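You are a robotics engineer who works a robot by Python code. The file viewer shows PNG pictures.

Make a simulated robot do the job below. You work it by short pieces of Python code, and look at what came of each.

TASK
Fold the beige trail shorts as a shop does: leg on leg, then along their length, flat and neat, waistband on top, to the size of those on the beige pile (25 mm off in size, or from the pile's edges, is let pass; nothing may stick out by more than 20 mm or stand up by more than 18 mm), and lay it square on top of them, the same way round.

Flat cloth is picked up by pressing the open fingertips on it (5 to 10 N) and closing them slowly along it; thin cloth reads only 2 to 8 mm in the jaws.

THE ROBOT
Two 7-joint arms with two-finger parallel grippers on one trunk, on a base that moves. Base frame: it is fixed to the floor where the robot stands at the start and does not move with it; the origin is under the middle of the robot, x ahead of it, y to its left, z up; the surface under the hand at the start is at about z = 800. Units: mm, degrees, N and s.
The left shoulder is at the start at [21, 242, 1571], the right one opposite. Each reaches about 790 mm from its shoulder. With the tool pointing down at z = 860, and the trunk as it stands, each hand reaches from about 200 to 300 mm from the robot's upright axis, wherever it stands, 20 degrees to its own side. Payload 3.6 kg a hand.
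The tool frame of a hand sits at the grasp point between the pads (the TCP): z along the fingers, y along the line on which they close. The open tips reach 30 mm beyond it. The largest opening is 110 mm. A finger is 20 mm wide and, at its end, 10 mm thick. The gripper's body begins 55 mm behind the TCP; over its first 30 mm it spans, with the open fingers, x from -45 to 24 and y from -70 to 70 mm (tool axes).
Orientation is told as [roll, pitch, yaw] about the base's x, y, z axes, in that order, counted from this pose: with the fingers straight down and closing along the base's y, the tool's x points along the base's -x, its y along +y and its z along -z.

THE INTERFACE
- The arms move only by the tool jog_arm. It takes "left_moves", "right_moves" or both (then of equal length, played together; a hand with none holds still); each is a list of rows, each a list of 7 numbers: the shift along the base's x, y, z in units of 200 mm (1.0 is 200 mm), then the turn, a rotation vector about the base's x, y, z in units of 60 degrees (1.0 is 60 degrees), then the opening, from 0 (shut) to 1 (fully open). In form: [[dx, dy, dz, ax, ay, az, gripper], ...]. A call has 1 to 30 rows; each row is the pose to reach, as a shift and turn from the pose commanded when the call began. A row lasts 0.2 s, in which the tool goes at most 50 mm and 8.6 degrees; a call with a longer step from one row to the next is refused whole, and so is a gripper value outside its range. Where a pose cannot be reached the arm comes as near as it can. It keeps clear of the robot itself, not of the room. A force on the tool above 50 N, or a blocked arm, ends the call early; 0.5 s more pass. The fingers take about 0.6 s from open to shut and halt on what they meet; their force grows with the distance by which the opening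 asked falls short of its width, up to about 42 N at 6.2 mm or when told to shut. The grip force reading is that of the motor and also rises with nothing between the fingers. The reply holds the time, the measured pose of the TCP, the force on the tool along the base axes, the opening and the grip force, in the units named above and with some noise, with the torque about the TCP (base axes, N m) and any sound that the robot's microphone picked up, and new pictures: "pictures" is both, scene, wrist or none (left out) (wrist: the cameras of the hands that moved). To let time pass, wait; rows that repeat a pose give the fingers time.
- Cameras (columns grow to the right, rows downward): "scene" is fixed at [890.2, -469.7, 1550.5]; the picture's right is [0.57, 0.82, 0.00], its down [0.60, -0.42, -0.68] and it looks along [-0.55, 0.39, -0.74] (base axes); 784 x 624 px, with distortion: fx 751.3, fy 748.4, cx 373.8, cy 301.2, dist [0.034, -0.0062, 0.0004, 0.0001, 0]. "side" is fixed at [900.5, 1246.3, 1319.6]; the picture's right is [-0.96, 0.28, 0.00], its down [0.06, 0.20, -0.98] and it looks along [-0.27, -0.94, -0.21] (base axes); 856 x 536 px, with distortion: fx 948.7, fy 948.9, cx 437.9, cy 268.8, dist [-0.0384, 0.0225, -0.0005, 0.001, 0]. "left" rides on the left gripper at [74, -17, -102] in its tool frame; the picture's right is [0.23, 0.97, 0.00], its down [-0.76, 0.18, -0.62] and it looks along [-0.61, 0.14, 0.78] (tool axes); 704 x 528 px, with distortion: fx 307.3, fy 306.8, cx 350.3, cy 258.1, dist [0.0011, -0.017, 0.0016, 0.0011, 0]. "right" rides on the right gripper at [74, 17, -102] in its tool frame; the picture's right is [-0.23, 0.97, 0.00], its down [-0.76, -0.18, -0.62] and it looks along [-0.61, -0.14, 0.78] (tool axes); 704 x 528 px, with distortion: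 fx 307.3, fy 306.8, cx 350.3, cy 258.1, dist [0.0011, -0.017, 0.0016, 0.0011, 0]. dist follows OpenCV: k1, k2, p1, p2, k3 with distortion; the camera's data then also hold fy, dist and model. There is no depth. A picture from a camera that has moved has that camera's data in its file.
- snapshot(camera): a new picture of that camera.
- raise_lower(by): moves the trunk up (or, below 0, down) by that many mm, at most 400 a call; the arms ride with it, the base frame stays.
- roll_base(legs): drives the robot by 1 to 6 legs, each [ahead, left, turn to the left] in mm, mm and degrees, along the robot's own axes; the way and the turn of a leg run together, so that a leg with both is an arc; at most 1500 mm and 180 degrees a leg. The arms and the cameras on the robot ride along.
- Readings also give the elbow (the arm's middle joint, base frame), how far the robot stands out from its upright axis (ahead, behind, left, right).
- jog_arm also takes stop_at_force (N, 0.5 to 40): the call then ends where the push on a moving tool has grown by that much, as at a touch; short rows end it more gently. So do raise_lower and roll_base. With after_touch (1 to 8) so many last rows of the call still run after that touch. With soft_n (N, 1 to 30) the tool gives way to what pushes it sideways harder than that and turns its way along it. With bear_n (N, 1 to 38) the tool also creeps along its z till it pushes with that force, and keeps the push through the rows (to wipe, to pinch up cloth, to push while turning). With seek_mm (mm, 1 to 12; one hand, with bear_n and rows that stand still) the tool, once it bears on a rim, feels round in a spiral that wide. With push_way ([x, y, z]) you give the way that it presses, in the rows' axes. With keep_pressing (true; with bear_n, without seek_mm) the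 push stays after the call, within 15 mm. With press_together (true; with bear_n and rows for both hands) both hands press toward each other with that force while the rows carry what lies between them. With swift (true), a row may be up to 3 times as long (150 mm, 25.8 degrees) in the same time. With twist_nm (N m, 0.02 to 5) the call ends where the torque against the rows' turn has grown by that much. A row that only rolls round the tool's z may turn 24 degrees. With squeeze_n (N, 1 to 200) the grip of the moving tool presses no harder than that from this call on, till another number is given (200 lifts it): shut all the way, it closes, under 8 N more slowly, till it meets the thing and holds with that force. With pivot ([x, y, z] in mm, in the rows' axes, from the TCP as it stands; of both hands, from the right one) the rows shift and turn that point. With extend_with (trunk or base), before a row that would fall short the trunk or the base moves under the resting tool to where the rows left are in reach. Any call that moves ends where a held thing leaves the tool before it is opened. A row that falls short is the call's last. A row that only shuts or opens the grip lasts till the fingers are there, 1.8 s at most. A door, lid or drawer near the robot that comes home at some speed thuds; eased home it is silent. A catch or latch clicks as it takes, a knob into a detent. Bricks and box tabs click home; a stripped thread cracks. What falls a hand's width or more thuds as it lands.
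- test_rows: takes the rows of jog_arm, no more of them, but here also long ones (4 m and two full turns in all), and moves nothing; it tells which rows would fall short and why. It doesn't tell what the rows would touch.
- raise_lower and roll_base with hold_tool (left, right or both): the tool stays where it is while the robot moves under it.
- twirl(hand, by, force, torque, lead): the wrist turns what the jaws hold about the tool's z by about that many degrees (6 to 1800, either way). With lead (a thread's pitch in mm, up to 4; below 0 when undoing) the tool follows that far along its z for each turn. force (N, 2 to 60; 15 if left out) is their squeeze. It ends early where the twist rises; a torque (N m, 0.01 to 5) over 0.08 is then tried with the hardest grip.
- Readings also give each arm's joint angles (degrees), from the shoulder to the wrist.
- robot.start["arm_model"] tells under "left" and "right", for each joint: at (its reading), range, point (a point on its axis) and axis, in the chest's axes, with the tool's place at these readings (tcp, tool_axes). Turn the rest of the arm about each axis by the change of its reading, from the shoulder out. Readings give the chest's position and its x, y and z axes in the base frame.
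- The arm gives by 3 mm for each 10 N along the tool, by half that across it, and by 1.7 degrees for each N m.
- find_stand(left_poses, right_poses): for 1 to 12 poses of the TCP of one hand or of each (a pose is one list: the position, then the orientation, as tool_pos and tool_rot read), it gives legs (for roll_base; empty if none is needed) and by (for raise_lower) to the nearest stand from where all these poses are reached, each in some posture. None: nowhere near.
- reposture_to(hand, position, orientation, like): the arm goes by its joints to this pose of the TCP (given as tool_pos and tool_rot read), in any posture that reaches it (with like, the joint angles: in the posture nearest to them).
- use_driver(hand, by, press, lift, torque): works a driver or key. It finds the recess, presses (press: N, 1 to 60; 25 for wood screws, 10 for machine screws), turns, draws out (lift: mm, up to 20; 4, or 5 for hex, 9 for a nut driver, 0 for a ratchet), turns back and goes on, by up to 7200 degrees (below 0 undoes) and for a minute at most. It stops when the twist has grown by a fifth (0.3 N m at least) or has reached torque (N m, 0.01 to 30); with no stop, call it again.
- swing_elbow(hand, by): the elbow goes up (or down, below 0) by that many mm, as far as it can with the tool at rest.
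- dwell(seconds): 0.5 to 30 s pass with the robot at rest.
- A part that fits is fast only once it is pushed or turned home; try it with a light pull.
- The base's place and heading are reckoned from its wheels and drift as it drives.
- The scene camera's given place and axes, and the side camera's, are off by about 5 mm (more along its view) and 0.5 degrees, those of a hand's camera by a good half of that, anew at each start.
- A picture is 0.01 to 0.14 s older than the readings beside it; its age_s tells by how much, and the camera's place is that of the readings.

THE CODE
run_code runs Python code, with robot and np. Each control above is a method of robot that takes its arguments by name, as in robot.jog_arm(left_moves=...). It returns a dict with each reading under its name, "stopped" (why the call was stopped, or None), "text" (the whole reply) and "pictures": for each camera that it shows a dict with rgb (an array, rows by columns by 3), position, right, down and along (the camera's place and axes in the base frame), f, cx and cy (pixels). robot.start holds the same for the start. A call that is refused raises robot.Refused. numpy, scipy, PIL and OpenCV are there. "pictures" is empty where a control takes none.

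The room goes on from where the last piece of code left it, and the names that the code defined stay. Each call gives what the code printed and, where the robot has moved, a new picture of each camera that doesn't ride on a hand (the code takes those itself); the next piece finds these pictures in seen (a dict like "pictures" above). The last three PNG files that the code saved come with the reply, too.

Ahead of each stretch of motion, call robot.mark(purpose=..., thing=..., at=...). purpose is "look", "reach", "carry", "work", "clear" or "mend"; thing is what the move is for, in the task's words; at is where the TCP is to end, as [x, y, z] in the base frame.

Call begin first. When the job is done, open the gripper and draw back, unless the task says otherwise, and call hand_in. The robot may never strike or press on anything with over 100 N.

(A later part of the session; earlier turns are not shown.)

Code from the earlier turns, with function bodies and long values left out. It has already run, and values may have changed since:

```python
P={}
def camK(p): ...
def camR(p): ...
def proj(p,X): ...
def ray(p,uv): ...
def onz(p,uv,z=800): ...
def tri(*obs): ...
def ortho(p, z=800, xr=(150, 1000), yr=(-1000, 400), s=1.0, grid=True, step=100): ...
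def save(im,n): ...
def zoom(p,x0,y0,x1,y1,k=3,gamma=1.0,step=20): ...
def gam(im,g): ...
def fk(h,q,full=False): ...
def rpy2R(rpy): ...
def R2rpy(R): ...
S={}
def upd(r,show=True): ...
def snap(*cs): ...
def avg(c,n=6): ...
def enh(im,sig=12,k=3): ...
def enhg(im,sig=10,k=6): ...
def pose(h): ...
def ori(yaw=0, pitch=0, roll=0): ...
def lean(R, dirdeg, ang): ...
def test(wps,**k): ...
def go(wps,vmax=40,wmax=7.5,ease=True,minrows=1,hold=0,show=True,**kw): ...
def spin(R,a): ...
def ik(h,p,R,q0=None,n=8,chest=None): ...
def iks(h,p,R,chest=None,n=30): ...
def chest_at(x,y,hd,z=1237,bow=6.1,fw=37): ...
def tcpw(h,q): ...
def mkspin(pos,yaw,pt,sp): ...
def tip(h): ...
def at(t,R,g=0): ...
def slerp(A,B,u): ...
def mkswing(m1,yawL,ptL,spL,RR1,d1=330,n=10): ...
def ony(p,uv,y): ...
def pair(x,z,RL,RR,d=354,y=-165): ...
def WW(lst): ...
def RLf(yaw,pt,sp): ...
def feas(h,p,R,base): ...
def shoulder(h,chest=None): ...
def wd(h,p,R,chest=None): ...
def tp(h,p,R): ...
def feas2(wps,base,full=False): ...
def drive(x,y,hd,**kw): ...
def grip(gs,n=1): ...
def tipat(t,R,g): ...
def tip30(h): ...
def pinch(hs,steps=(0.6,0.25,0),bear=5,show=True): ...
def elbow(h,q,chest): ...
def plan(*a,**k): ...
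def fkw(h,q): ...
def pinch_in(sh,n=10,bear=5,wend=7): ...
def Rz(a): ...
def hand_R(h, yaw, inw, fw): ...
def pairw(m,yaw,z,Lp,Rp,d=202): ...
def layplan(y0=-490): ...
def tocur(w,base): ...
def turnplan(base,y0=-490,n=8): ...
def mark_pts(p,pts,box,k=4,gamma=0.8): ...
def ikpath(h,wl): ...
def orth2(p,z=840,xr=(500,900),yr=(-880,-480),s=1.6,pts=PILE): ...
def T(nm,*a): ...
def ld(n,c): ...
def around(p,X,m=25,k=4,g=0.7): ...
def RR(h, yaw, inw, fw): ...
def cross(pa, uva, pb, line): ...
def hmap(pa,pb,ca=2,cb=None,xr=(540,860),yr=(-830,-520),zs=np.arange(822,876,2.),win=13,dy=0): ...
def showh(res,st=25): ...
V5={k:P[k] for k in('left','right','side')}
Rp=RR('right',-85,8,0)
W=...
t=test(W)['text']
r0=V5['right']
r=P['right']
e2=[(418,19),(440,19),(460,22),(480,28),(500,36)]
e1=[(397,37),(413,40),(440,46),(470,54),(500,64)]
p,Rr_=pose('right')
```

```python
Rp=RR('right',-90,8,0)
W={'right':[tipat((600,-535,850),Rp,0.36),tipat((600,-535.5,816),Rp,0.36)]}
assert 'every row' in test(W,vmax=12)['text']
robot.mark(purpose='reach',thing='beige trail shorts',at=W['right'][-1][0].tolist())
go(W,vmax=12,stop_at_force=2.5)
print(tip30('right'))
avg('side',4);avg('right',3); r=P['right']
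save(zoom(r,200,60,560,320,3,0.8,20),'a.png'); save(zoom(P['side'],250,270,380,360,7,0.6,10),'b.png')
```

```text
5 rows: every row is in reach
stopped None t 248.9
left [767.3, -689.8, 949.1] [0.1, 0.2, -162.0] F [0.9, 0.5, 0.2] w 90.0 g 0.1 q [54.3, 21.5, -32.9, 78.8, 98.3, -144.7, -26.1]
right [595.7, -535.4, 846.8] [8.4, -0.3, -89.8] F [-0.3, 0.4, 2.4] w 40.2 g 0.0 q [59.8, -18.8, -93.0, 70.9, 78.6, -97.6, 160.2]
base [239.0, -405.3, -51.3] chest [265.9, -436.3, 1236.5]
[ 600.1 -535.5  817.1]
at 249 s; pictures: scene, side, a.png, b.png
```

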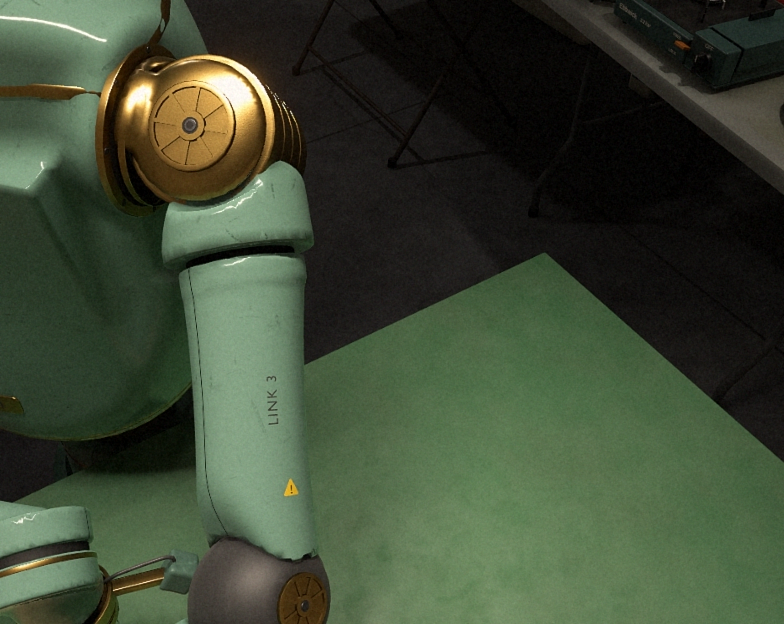

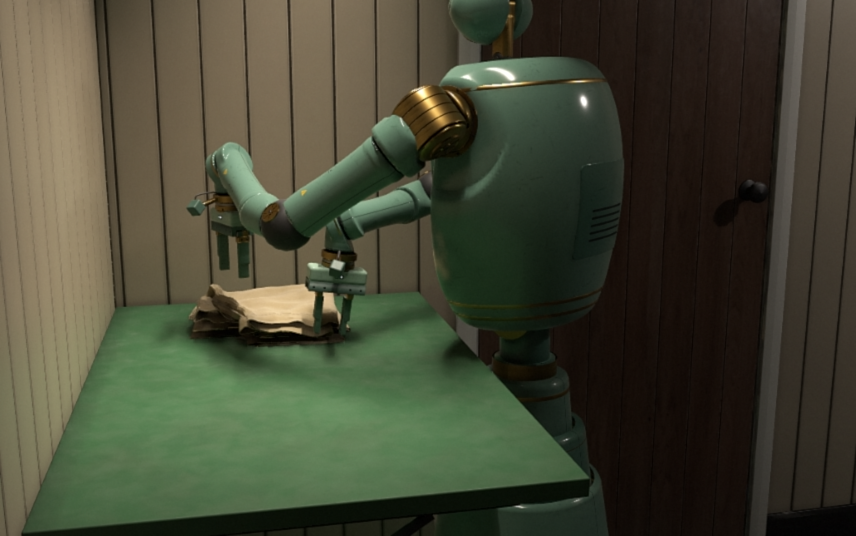

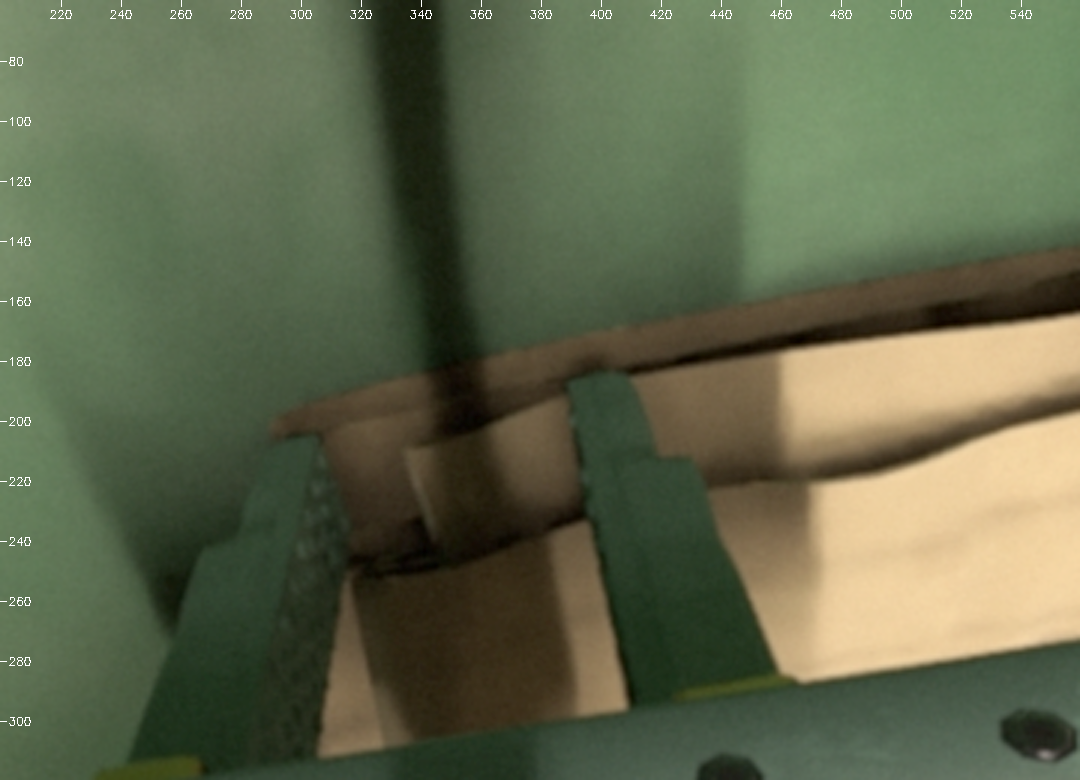

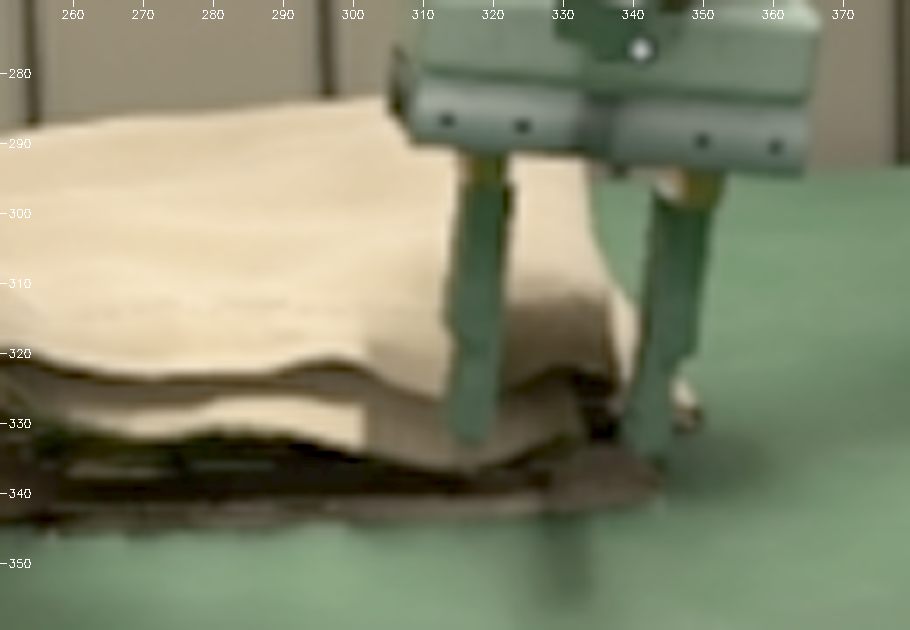

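```python
robot.mark(purpose='reach',thing='beige trail shorts',at=[596,-529,846])
go({'right':[tipat((600,-532,821),Rp,0.36),tipat((600,-529,816),Rp,0.36)]},vmax=5,ease=False)
avg('side',4);avg('right',3); r=P['right']
save(zoom(r,200,60,560,320,3,0.8,20),'a.png'); save(zoom(P['side'],250,270,380,360,7,0.6,10),'b.png')
```

```text
stopped None t 250.1
left [767.4, -689.9, 949.2] [0.1, 0.2, -162.0] F [0.8, 0.8, 0.2] w 90.0 g 0.0 q [54.3, 21.5, -32.9, 78.8, 98.3, -144.8, -26.1]
right [596.5, -528.8, 845.4] [7.7, -0.4, -90.2] F [-0.1, -0.2, 1.1] w 40.2 g 0.0 q [59.4, -20.1, -93.2, 69.4, 79.0, -98.1, 160.9]
base [239.0, -405.3, -51.3] chest [266.0, -436.4, 1236.5]
at 250 s; pictures: scene, side, a.png, b.png
```

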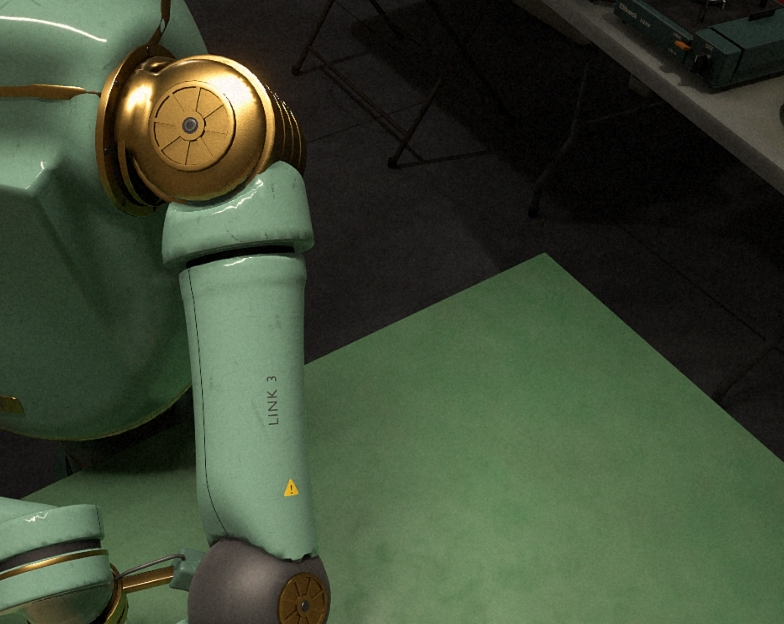

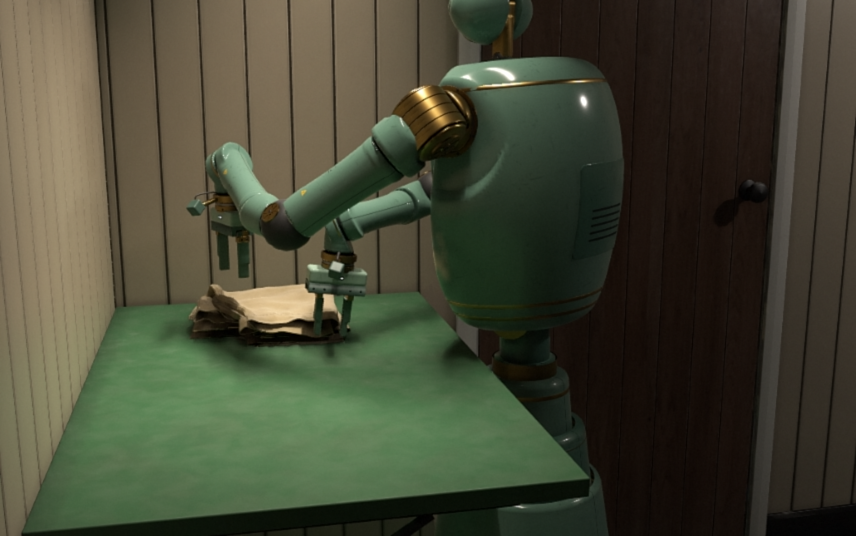

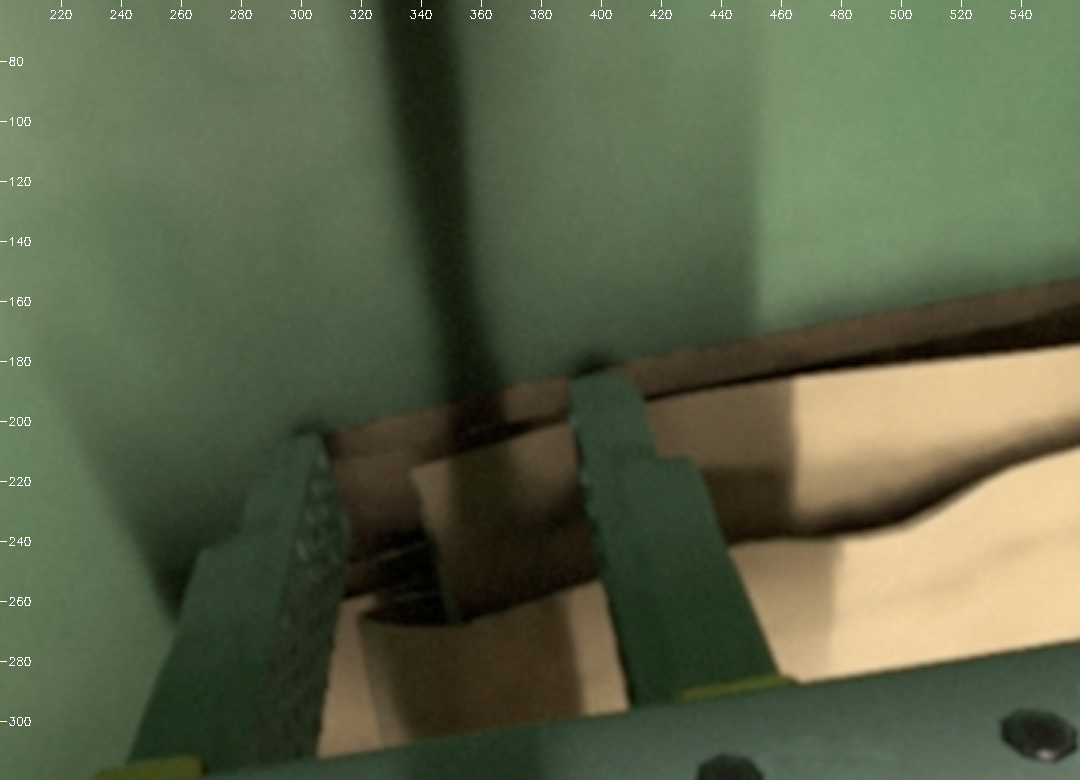

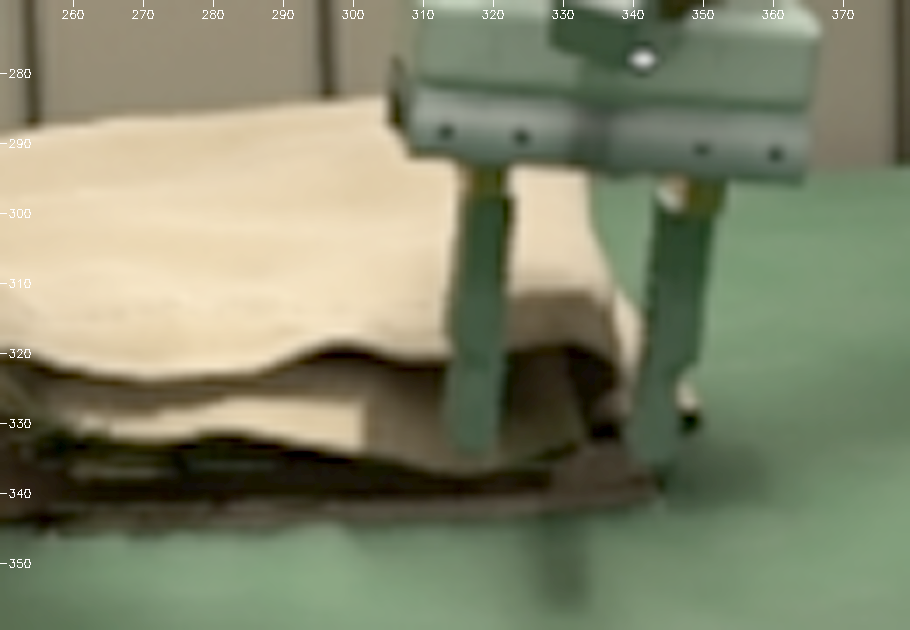

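```python
robot.mark(purpose='work',thing='beige trail shorts',at=[612,-529,842])
pinch_in({'right':[0.85,0,0]},n=6,bear=3)
print(tip30('right'))
avg('side',4);avg('right',3); r=P['right']
save(zoom(r,200,60,560,320,3,0.8,20),'a.png'); save(zoom(P['side'],250,270,380,360,7,0.6,10),'b.png')
```

```text
stopped None t 253.5
left [767.3, -689.8, 949.2] [0.1, 0.2, -162.0] F [0.6, 0.7, 0.3] w 90.0 g 0.1 q [54.3, 21.5, -32.9, 78.8, 98.3, -144.8, -26.1]
right [611.1, -529.2, 842.0] [7.9, -0.6, -90.2] F [-0.8, 0.4, 2.3] w 2.4 g 41.7 q [59.2, -22.9, -92.6, 63.5, 77.9, -96.0, 157.2]
base [239.0, -405.3, -51.3] chest [265.8, -436.3, 1236.5]
[ 615.2 -529.5  812.3]
at 254 s; pictures: scene, side, a.png, b.png
```

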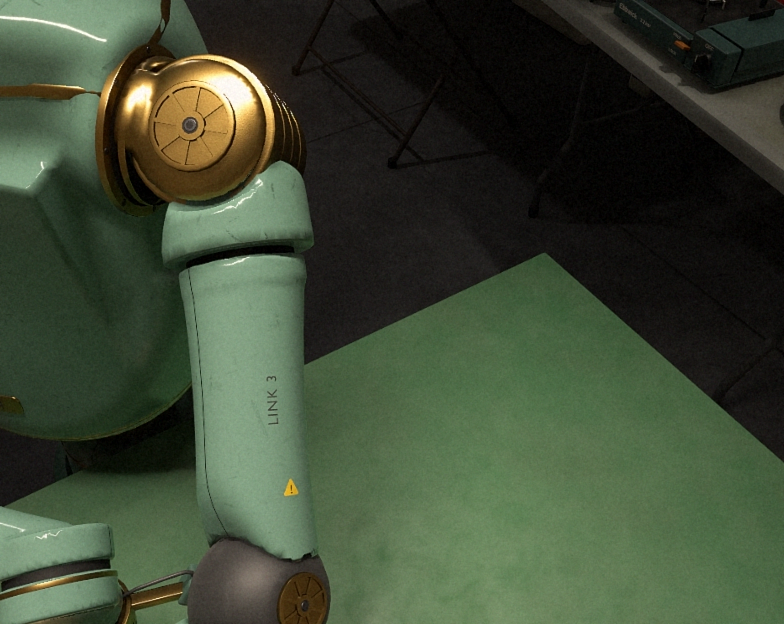

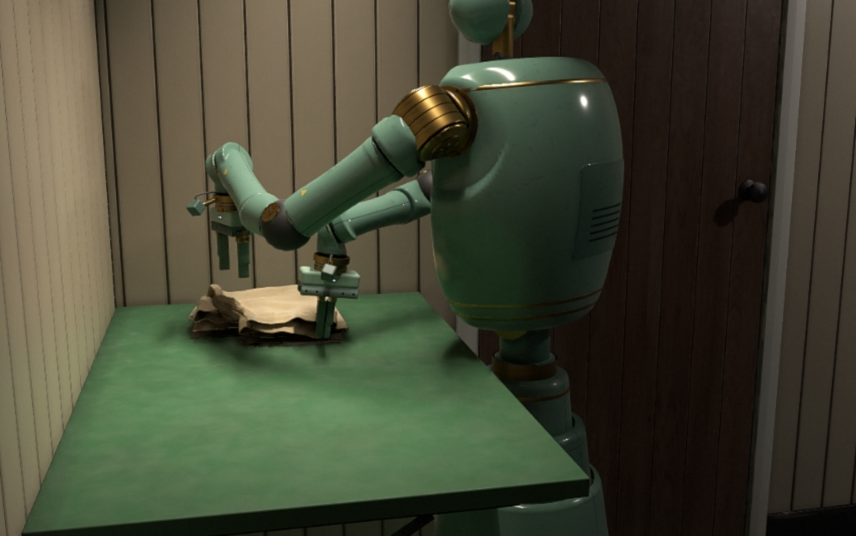

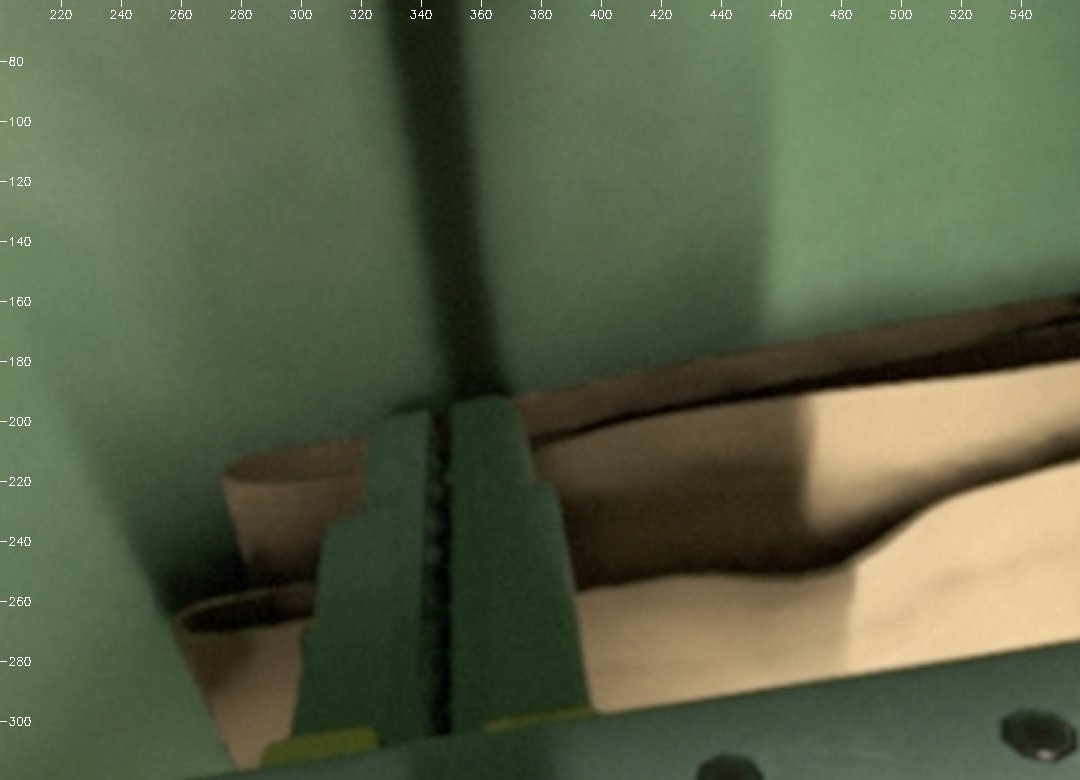

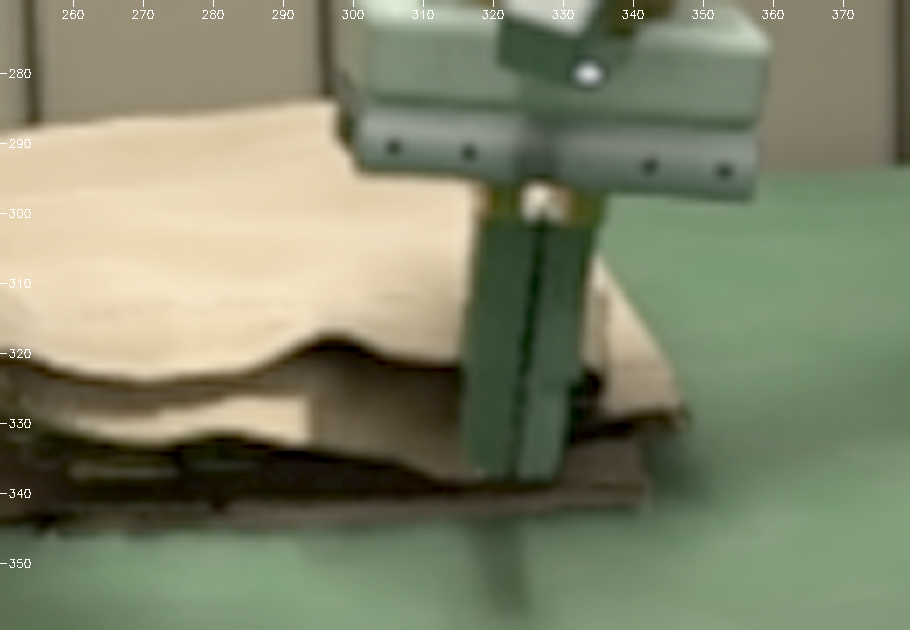

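```python
W={'right':[tipat((613,-529.5,825),Rp,0),tipat((600,-535,829),Rp,0),tipat((587,-546,829),Rp,0)]}
assert 'every row' in test(W,vmax=7)['text']
robot.mark(purpose='work',thing='beige trail shorts',at=W['right'][-1][0].tolist())
go(W,vmax=7,stop_at_force=5)
avg('side',6);avg('right',3);avg('left',3); r=P['right']
save(np.vstack([zoom(V5['side'],180,270,360,355,6,0.6,10),zoom(P['side'],180,270,360,355,6,0.6,10)]),'a.png')
save(zoom(r,200,60,704,320,2,0.8,20),'b.png'); save(np.vstack([V5['left']['rgb'][:300],P['left']['rgb'][:300]]),'c.png')
```

```text
8 rows: every row is in reach
stopped None t 255.9
left [767.5, -689.8, 949.1] [0.1, 0.1, -162.0] F [0.4, 0.7, 0.5] w 90.0 g 0.0 q [54.3, 21.5, -32.9, 78.8, 98.3, -144.8, -26.1]
right [583.3, -545.4, 858.9] [7.9, -0.1, -89.8] F [0.7, 0.3, 0.8] w 2.4 g 42.5 q [60.8, -15.6, -91.9, 76.8, 81.1, -101.2, 163.2]
base [239.0, -405.3, -51.3] chest [266.0, -436.3, 1236.5]
at 256 s; pictures: scene, side, a.png, b.png, c.png
```

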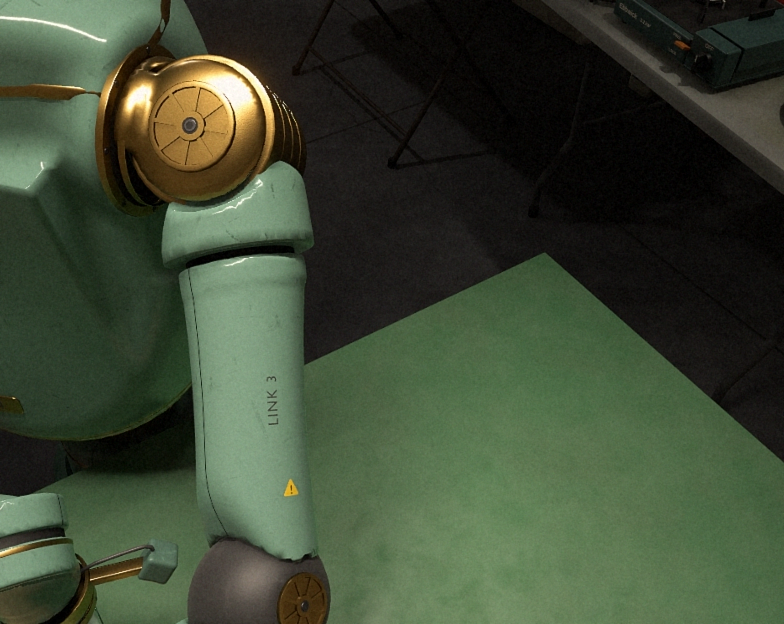

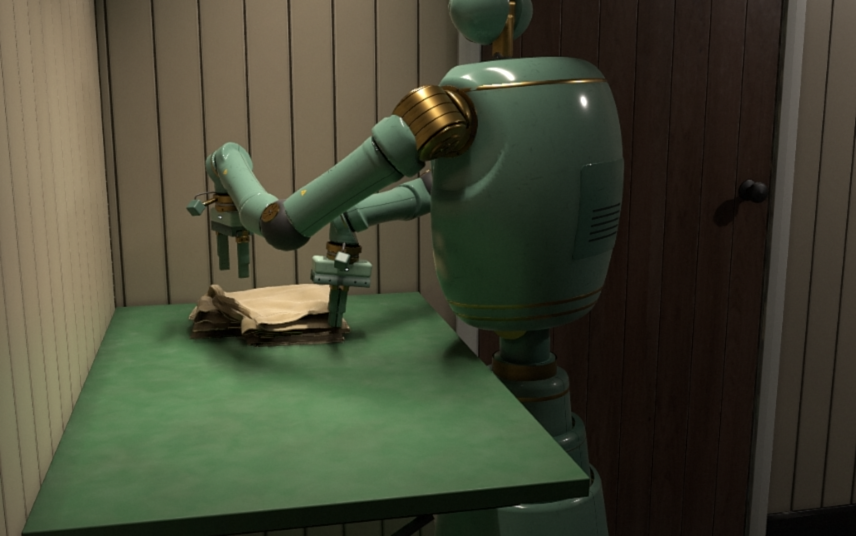

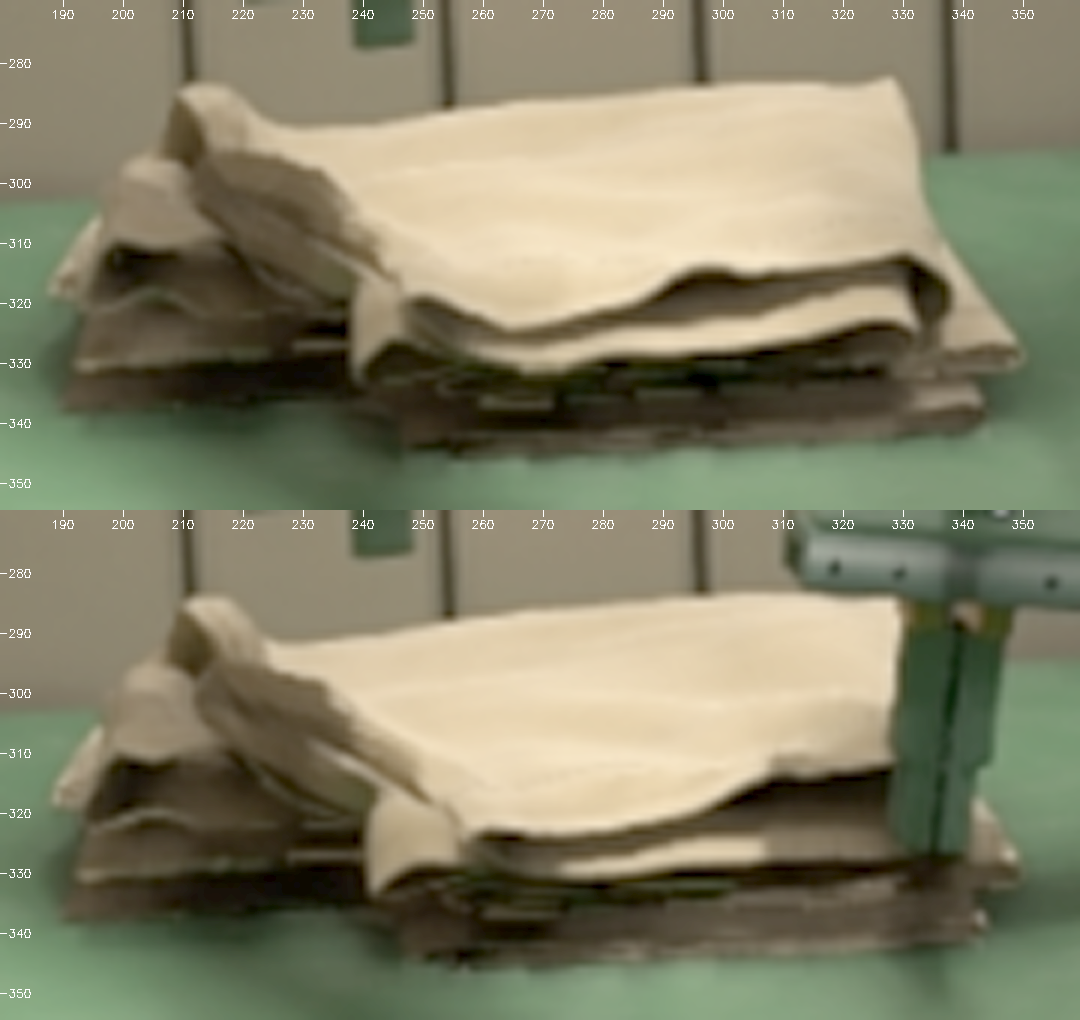

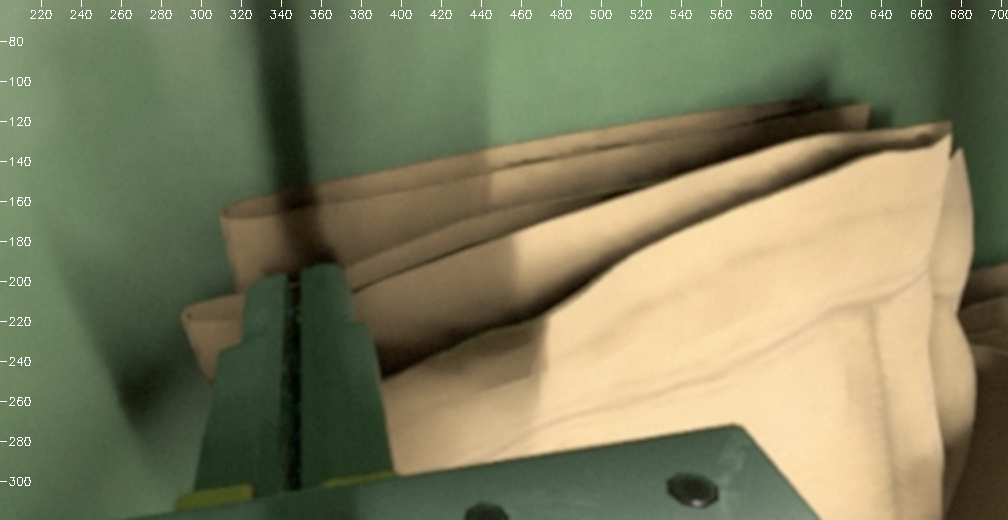

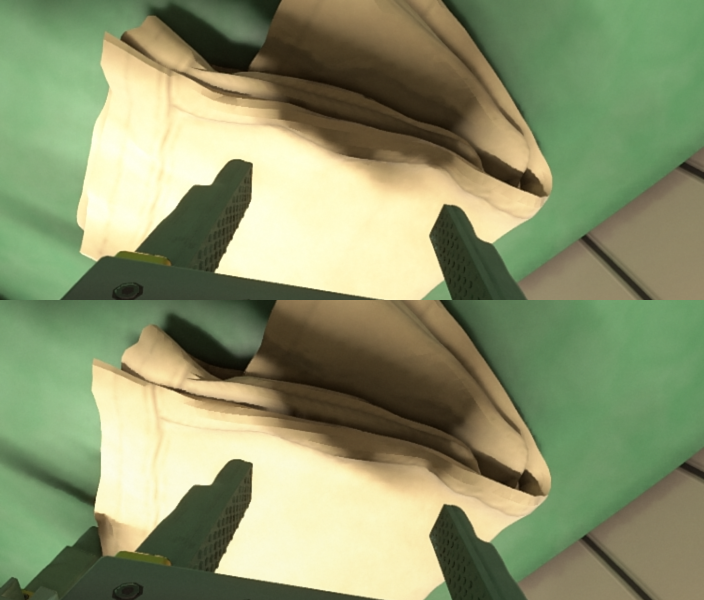

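```python
robot.mark(purpose='work',thing='beige trail shorts',at=[581,-555,859])
go({'right':[tipat((585,-555,829),Rp,0)]},vmax=5,stop_at_force=5)
robot.mark(purpose='clear',thing='beige trail shorts',at=[545,-590,1010])
grip({'right':0.14})
W={'right':[tipat((580,-545,834),Rp,0.2),tipat((577,-526,842),RR('right',-86,8,0),0.2),tipat((570,-528,890),RR('right',-76,7,1),0.2),((545,-585,1010),RR('right',-62,3,4),0.2)]}
t=test(W,vmax=25)['text']
if 'every row' in t: go(W,vmax=25)
avg('side');avg('left',4);avg('right',4)
V7={k:P[k] for k in('left','right','side')}
save(np.vstack([zoom(V5['side'],180,270,360,355,6,0.6,10),zoom(P['side'],180,270,360,355,6,0.6,10)]),'a.png')
save(np.hstack([P['left']['rgb'][:330],P['right']['rgb'][:330]]),'b.png')
save(np.hstack([orth2(P['left'],850),orth2(P['right'],840)]),'c.png')
```

```text
stopped None t 257.0
left [767.5, -689.8, 949.1] [0.1, 0.1, -162.0] F [0.7, 0.7, 0.4] w 90.0 g 0.0 q [54.3, 21.5, -32.9, 78.8, 98.3, -144.8, -26.1]
right [580.7, -555.8, 858.2] [7.9, -0.1, -89.9] F [0.4, 0.7, 1.0] w 2.4 g 42.5 q [61.0, -14.0, -91.5, 77.8, 81.3, -101.1, 162.5]
base [239.0, -405.3, -51.3] chest [266.0, -436.3, 1236.5]
9 rows: every row is in reach
stopped None t 259.8
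left [767.6, -689.9, 948.8] [0.1, 0.2, -162.0] F [0.9, 0.6, 0.5] w 90.0 g 0.0 q [54.4, 21.6, -33.1, 79.0, 98.7, -145.0, -25.7]
right [545.0, -585.6, 1010.2] [0.8, -5.1, -61.6] F [-0.1, 0.1, 0.1] w 21.6 g 0.0 q [82.2, -9.9, -84.9, 95.5, 115.2, -124.3, 156.8]
base [239.0, -405.3, -51.3] chest [266.0, -436.7, 1235.4]
at 260 s; pictures: scene, side, a.png, b.png, c.png
```

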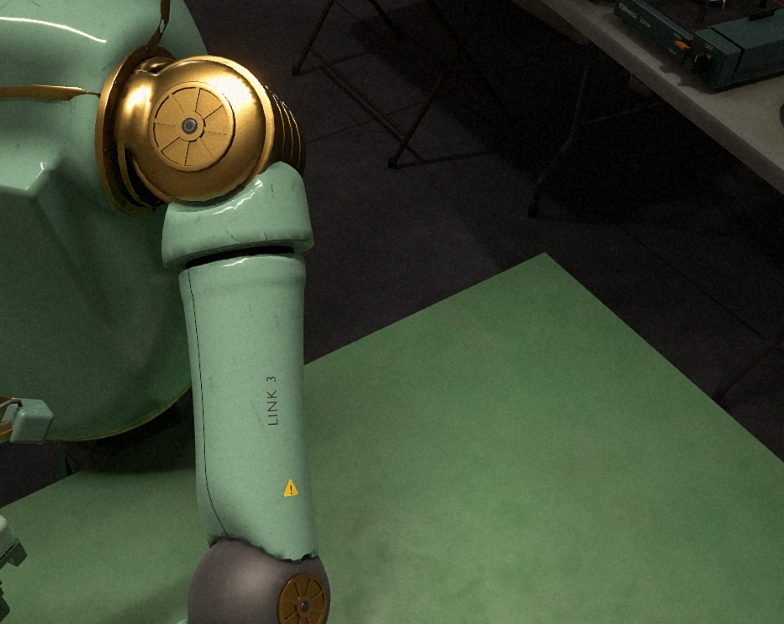

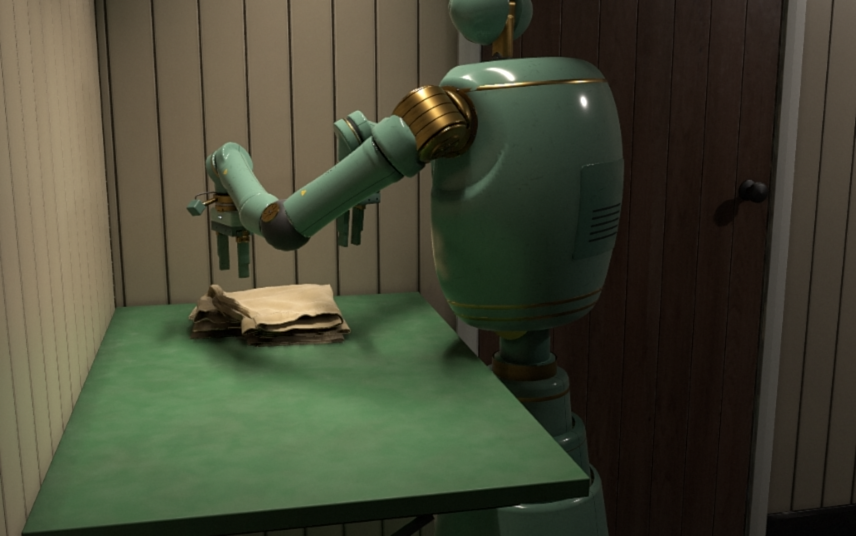

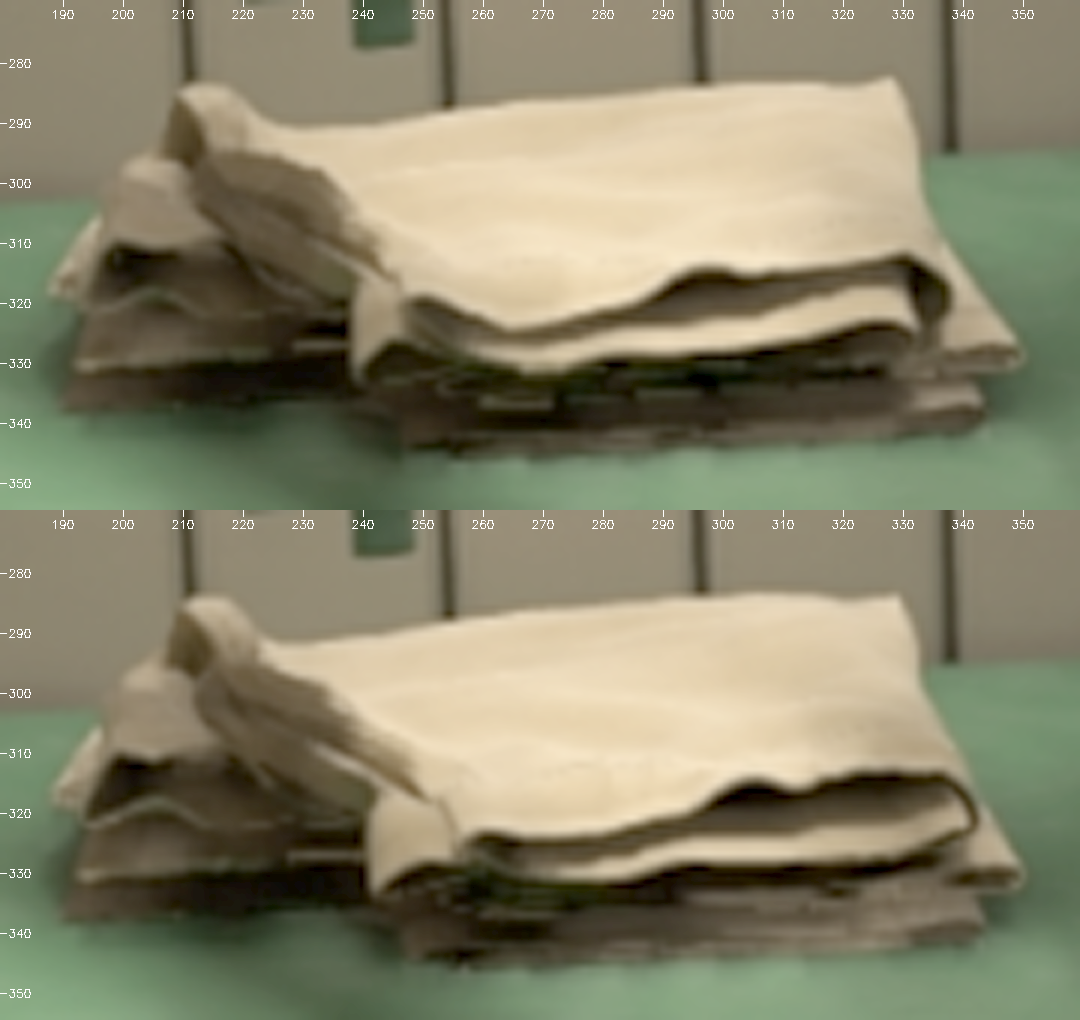

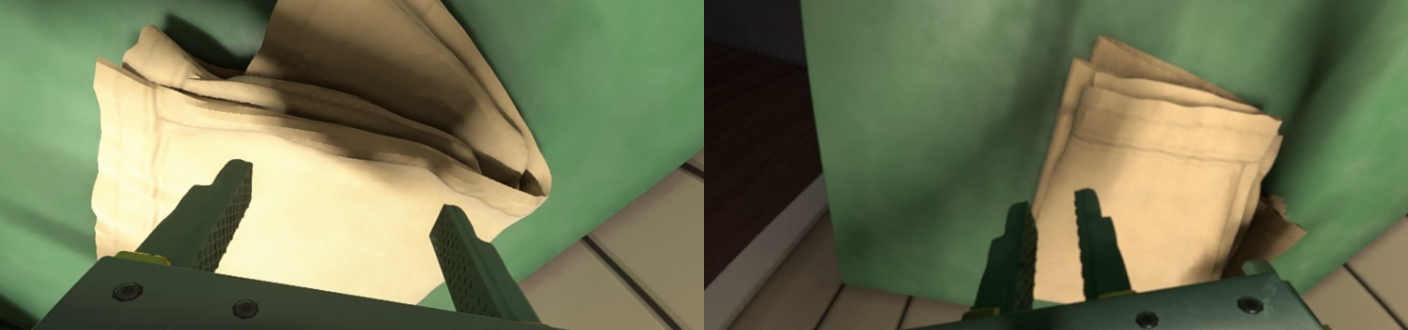

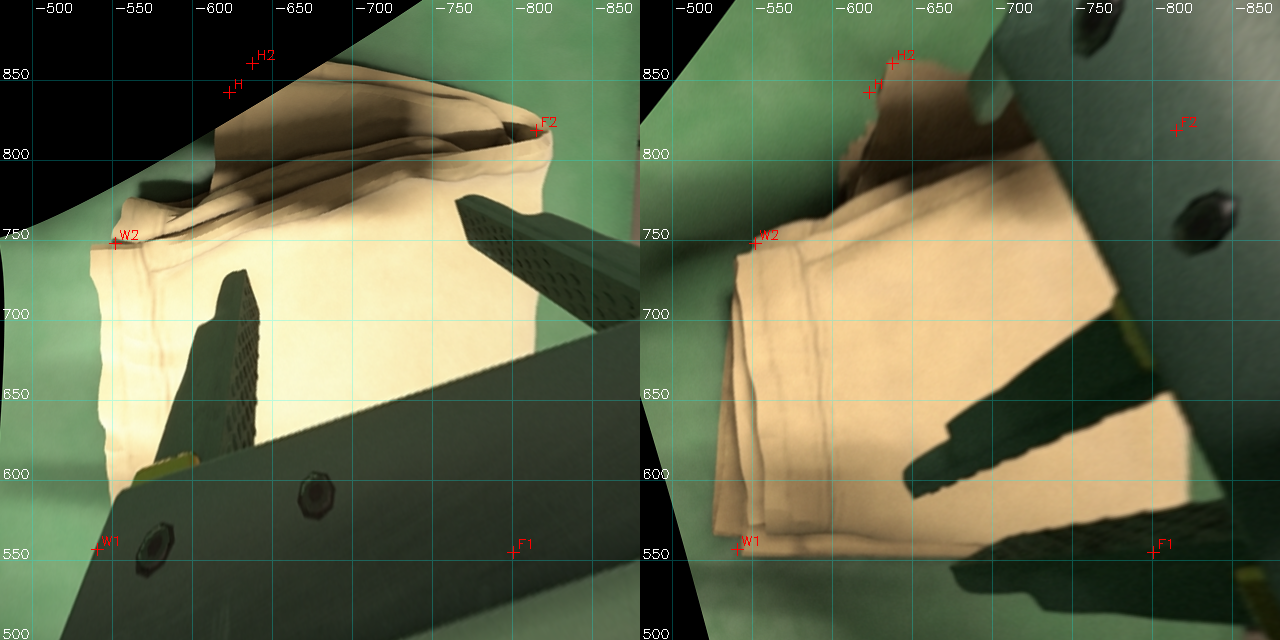

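```python
Rv=ori(-15,14,0)
W={'right':[((545,-700,975),ori(-38,9,0),0.5),((545,-795,935),Rv,0.7)]}
test(W); ikpath('right',W['right'])
Rv2=lean(ori(-15,14,0),-100,14)
W2={'right':[((545,-700,975),ori(-38,9,0),0.5),((545,-805,935),Rv2,0.7)]}
test(W2); ikpath('right',W2['right'])
for w in(W['right'][-1],W2['right'][-1]): print(np.array(w[0])+w[1]@[74,17,-102])
```

```text
9 rows: every row is in reach
right [ 545 -700  975] 0.0 [  73.    4.  -78.   96.  101. -123.  115.] [ 277. -825. 1117.] 445
right [ 545 -795  935] 0.0 [  66.   15.  -72.   91.   87. -106.   66.] [ 217. -848. 1088.] 463
10 rows: every row is in reach
right [ 545 -700  975] 0.0 [  73.    4.  -78.   96.  101. -123.  115.] [ 277. -825. 1117.] 445
right [ 545 -805  935] 0.0 [  71.   13.  -81.   92.   81. -110.   74.] [ 234. -850. 1107.] 459
[ 456.2 -753.6 1016.1]
[ 459.5 -745.  1007.5]
at 260 s; pictures: scene, side
```

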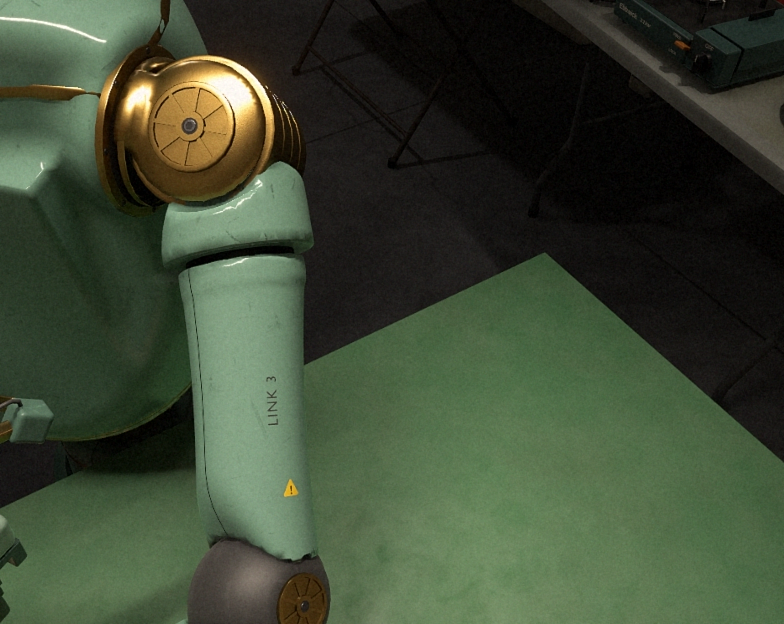

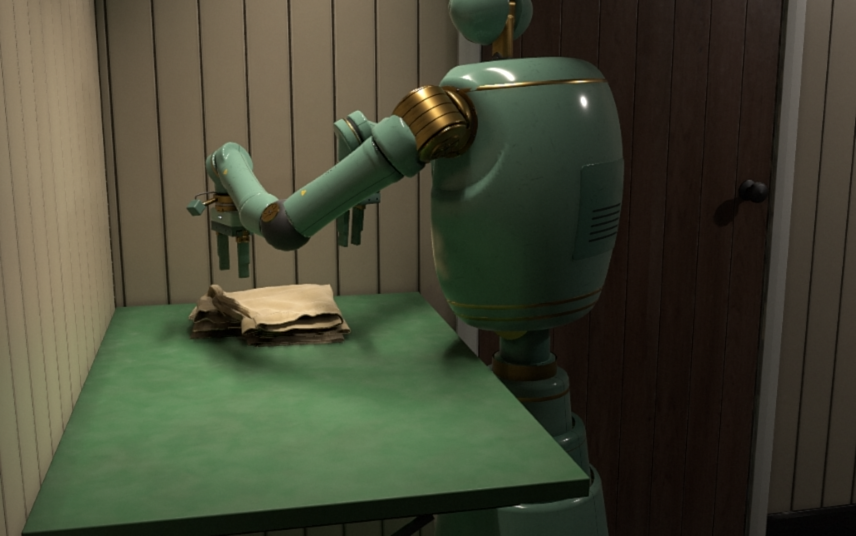

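```python
for p_,yw,pt in [((575,-750,945),5,14),((585,-755,950),10,14),((590,-760,950),15,18)]:
    W={'right':[((560,-670,980),ori(-30,9,0),0.6),(p_,ori(yw,pt,0),0.9)]}
    test(W); ikpath('right',W['right']); w=W['right'][-1]; print('cam',np.array(w[0])+w[1]@[74,17,-102])
```

```text
12 rows: every row is in reach
right [ 560 -670  980] 0.0 [  73.   -0.  -78.   94.  101. -123.  109.] [ 293. -810. 1118.] 452
right [ 575 -750  945] 0.0 [  66.    7.  -70.   87.   89. -107.   48.] [ 254. -824. 1086.] 476
cam [ 477.4 -741.5 1026.1]
13 rows: every row is in reach
right [ 560 -670  980] 0.0 [  73.   -0.  -78.   94.  101. -123.  109.] [ 293. -810. 1118.] 452
right [ 585 -755  950] 0.0 [  67.    6.  -69.   83.   90. -107.   41.] [ 260. -823. 1091.] 488
cam [ 487.  -755.  1031.1]
14 rows: every row is in reach
right [ 560 -670  980] 0.0 [  73.   -0.  -78.   94.  101. -123.  109.] [ 293. -810. 1118.] 452
right [ 590 -760  950] 0.0 [  66.    7.  -67.   84.   89. -102.   32.] [ 254. -825. 1087.] 487
cam [ 487.2 -770.  1024.1]
at 260 s; pictures: scene, side
```

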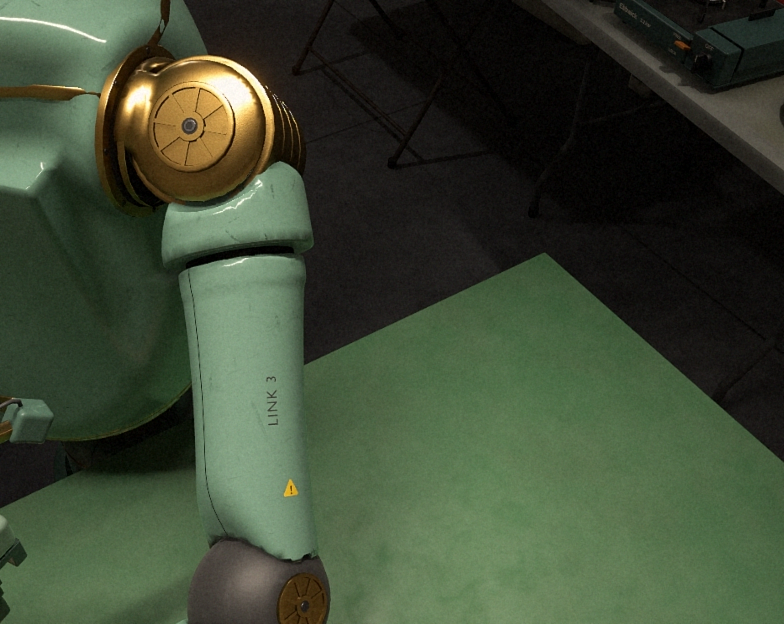

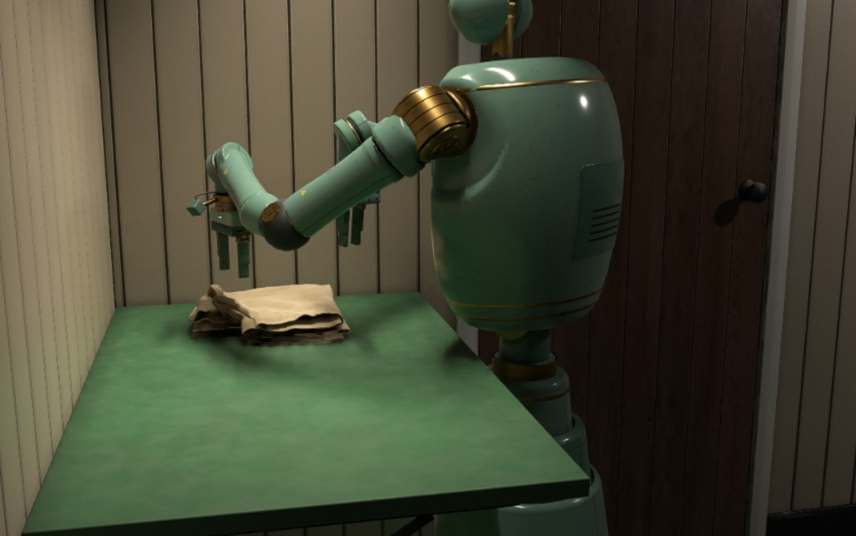

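```python
W={'right':[((558,-670,980),ori(-32,8,0),0.2),((568,-742,950),ori(0,12,0),0.2)]}
assert 'every row' in test(W)['text']
robot.mark(purpose='look',thing='beige trail shorts',at=[568,-742,950])
go(W); print(S['right_elbow'])
r=avg('right',8); V8={'right':r}
save(zoom(r,0,0,704,330,2,0.7,40),'a.png'); save(orth2(r,822,s=2.4),'b.png')
```

```text
11 rows: every row is in reach
stopped None t 262.5
left [767.5, -689.8, 949.3] [0.1, 0.1, -162.0] F [0.6, 0.9, 0.3] w 90.0 g 0.1 q [54.2, 21.4, -32.9, 78.8, 98.1, -144.7, -26.2]
right [567.7, -740.7, 949.7] [-0.1, -11.9, 0.0] F [0.3, 0.0, 0.5] w 21.6 g 0.0 q [62.0, 5.0, -65.3, 88.6, 89.2, -117.3, 57.9]
base [239.0, -405.3, -51.3] chest [265.6, -436.0, 1237.2]
[254.8, -811.2, 1069.9]
at 262 s; pictures: scene, side, a.png, b.png
```

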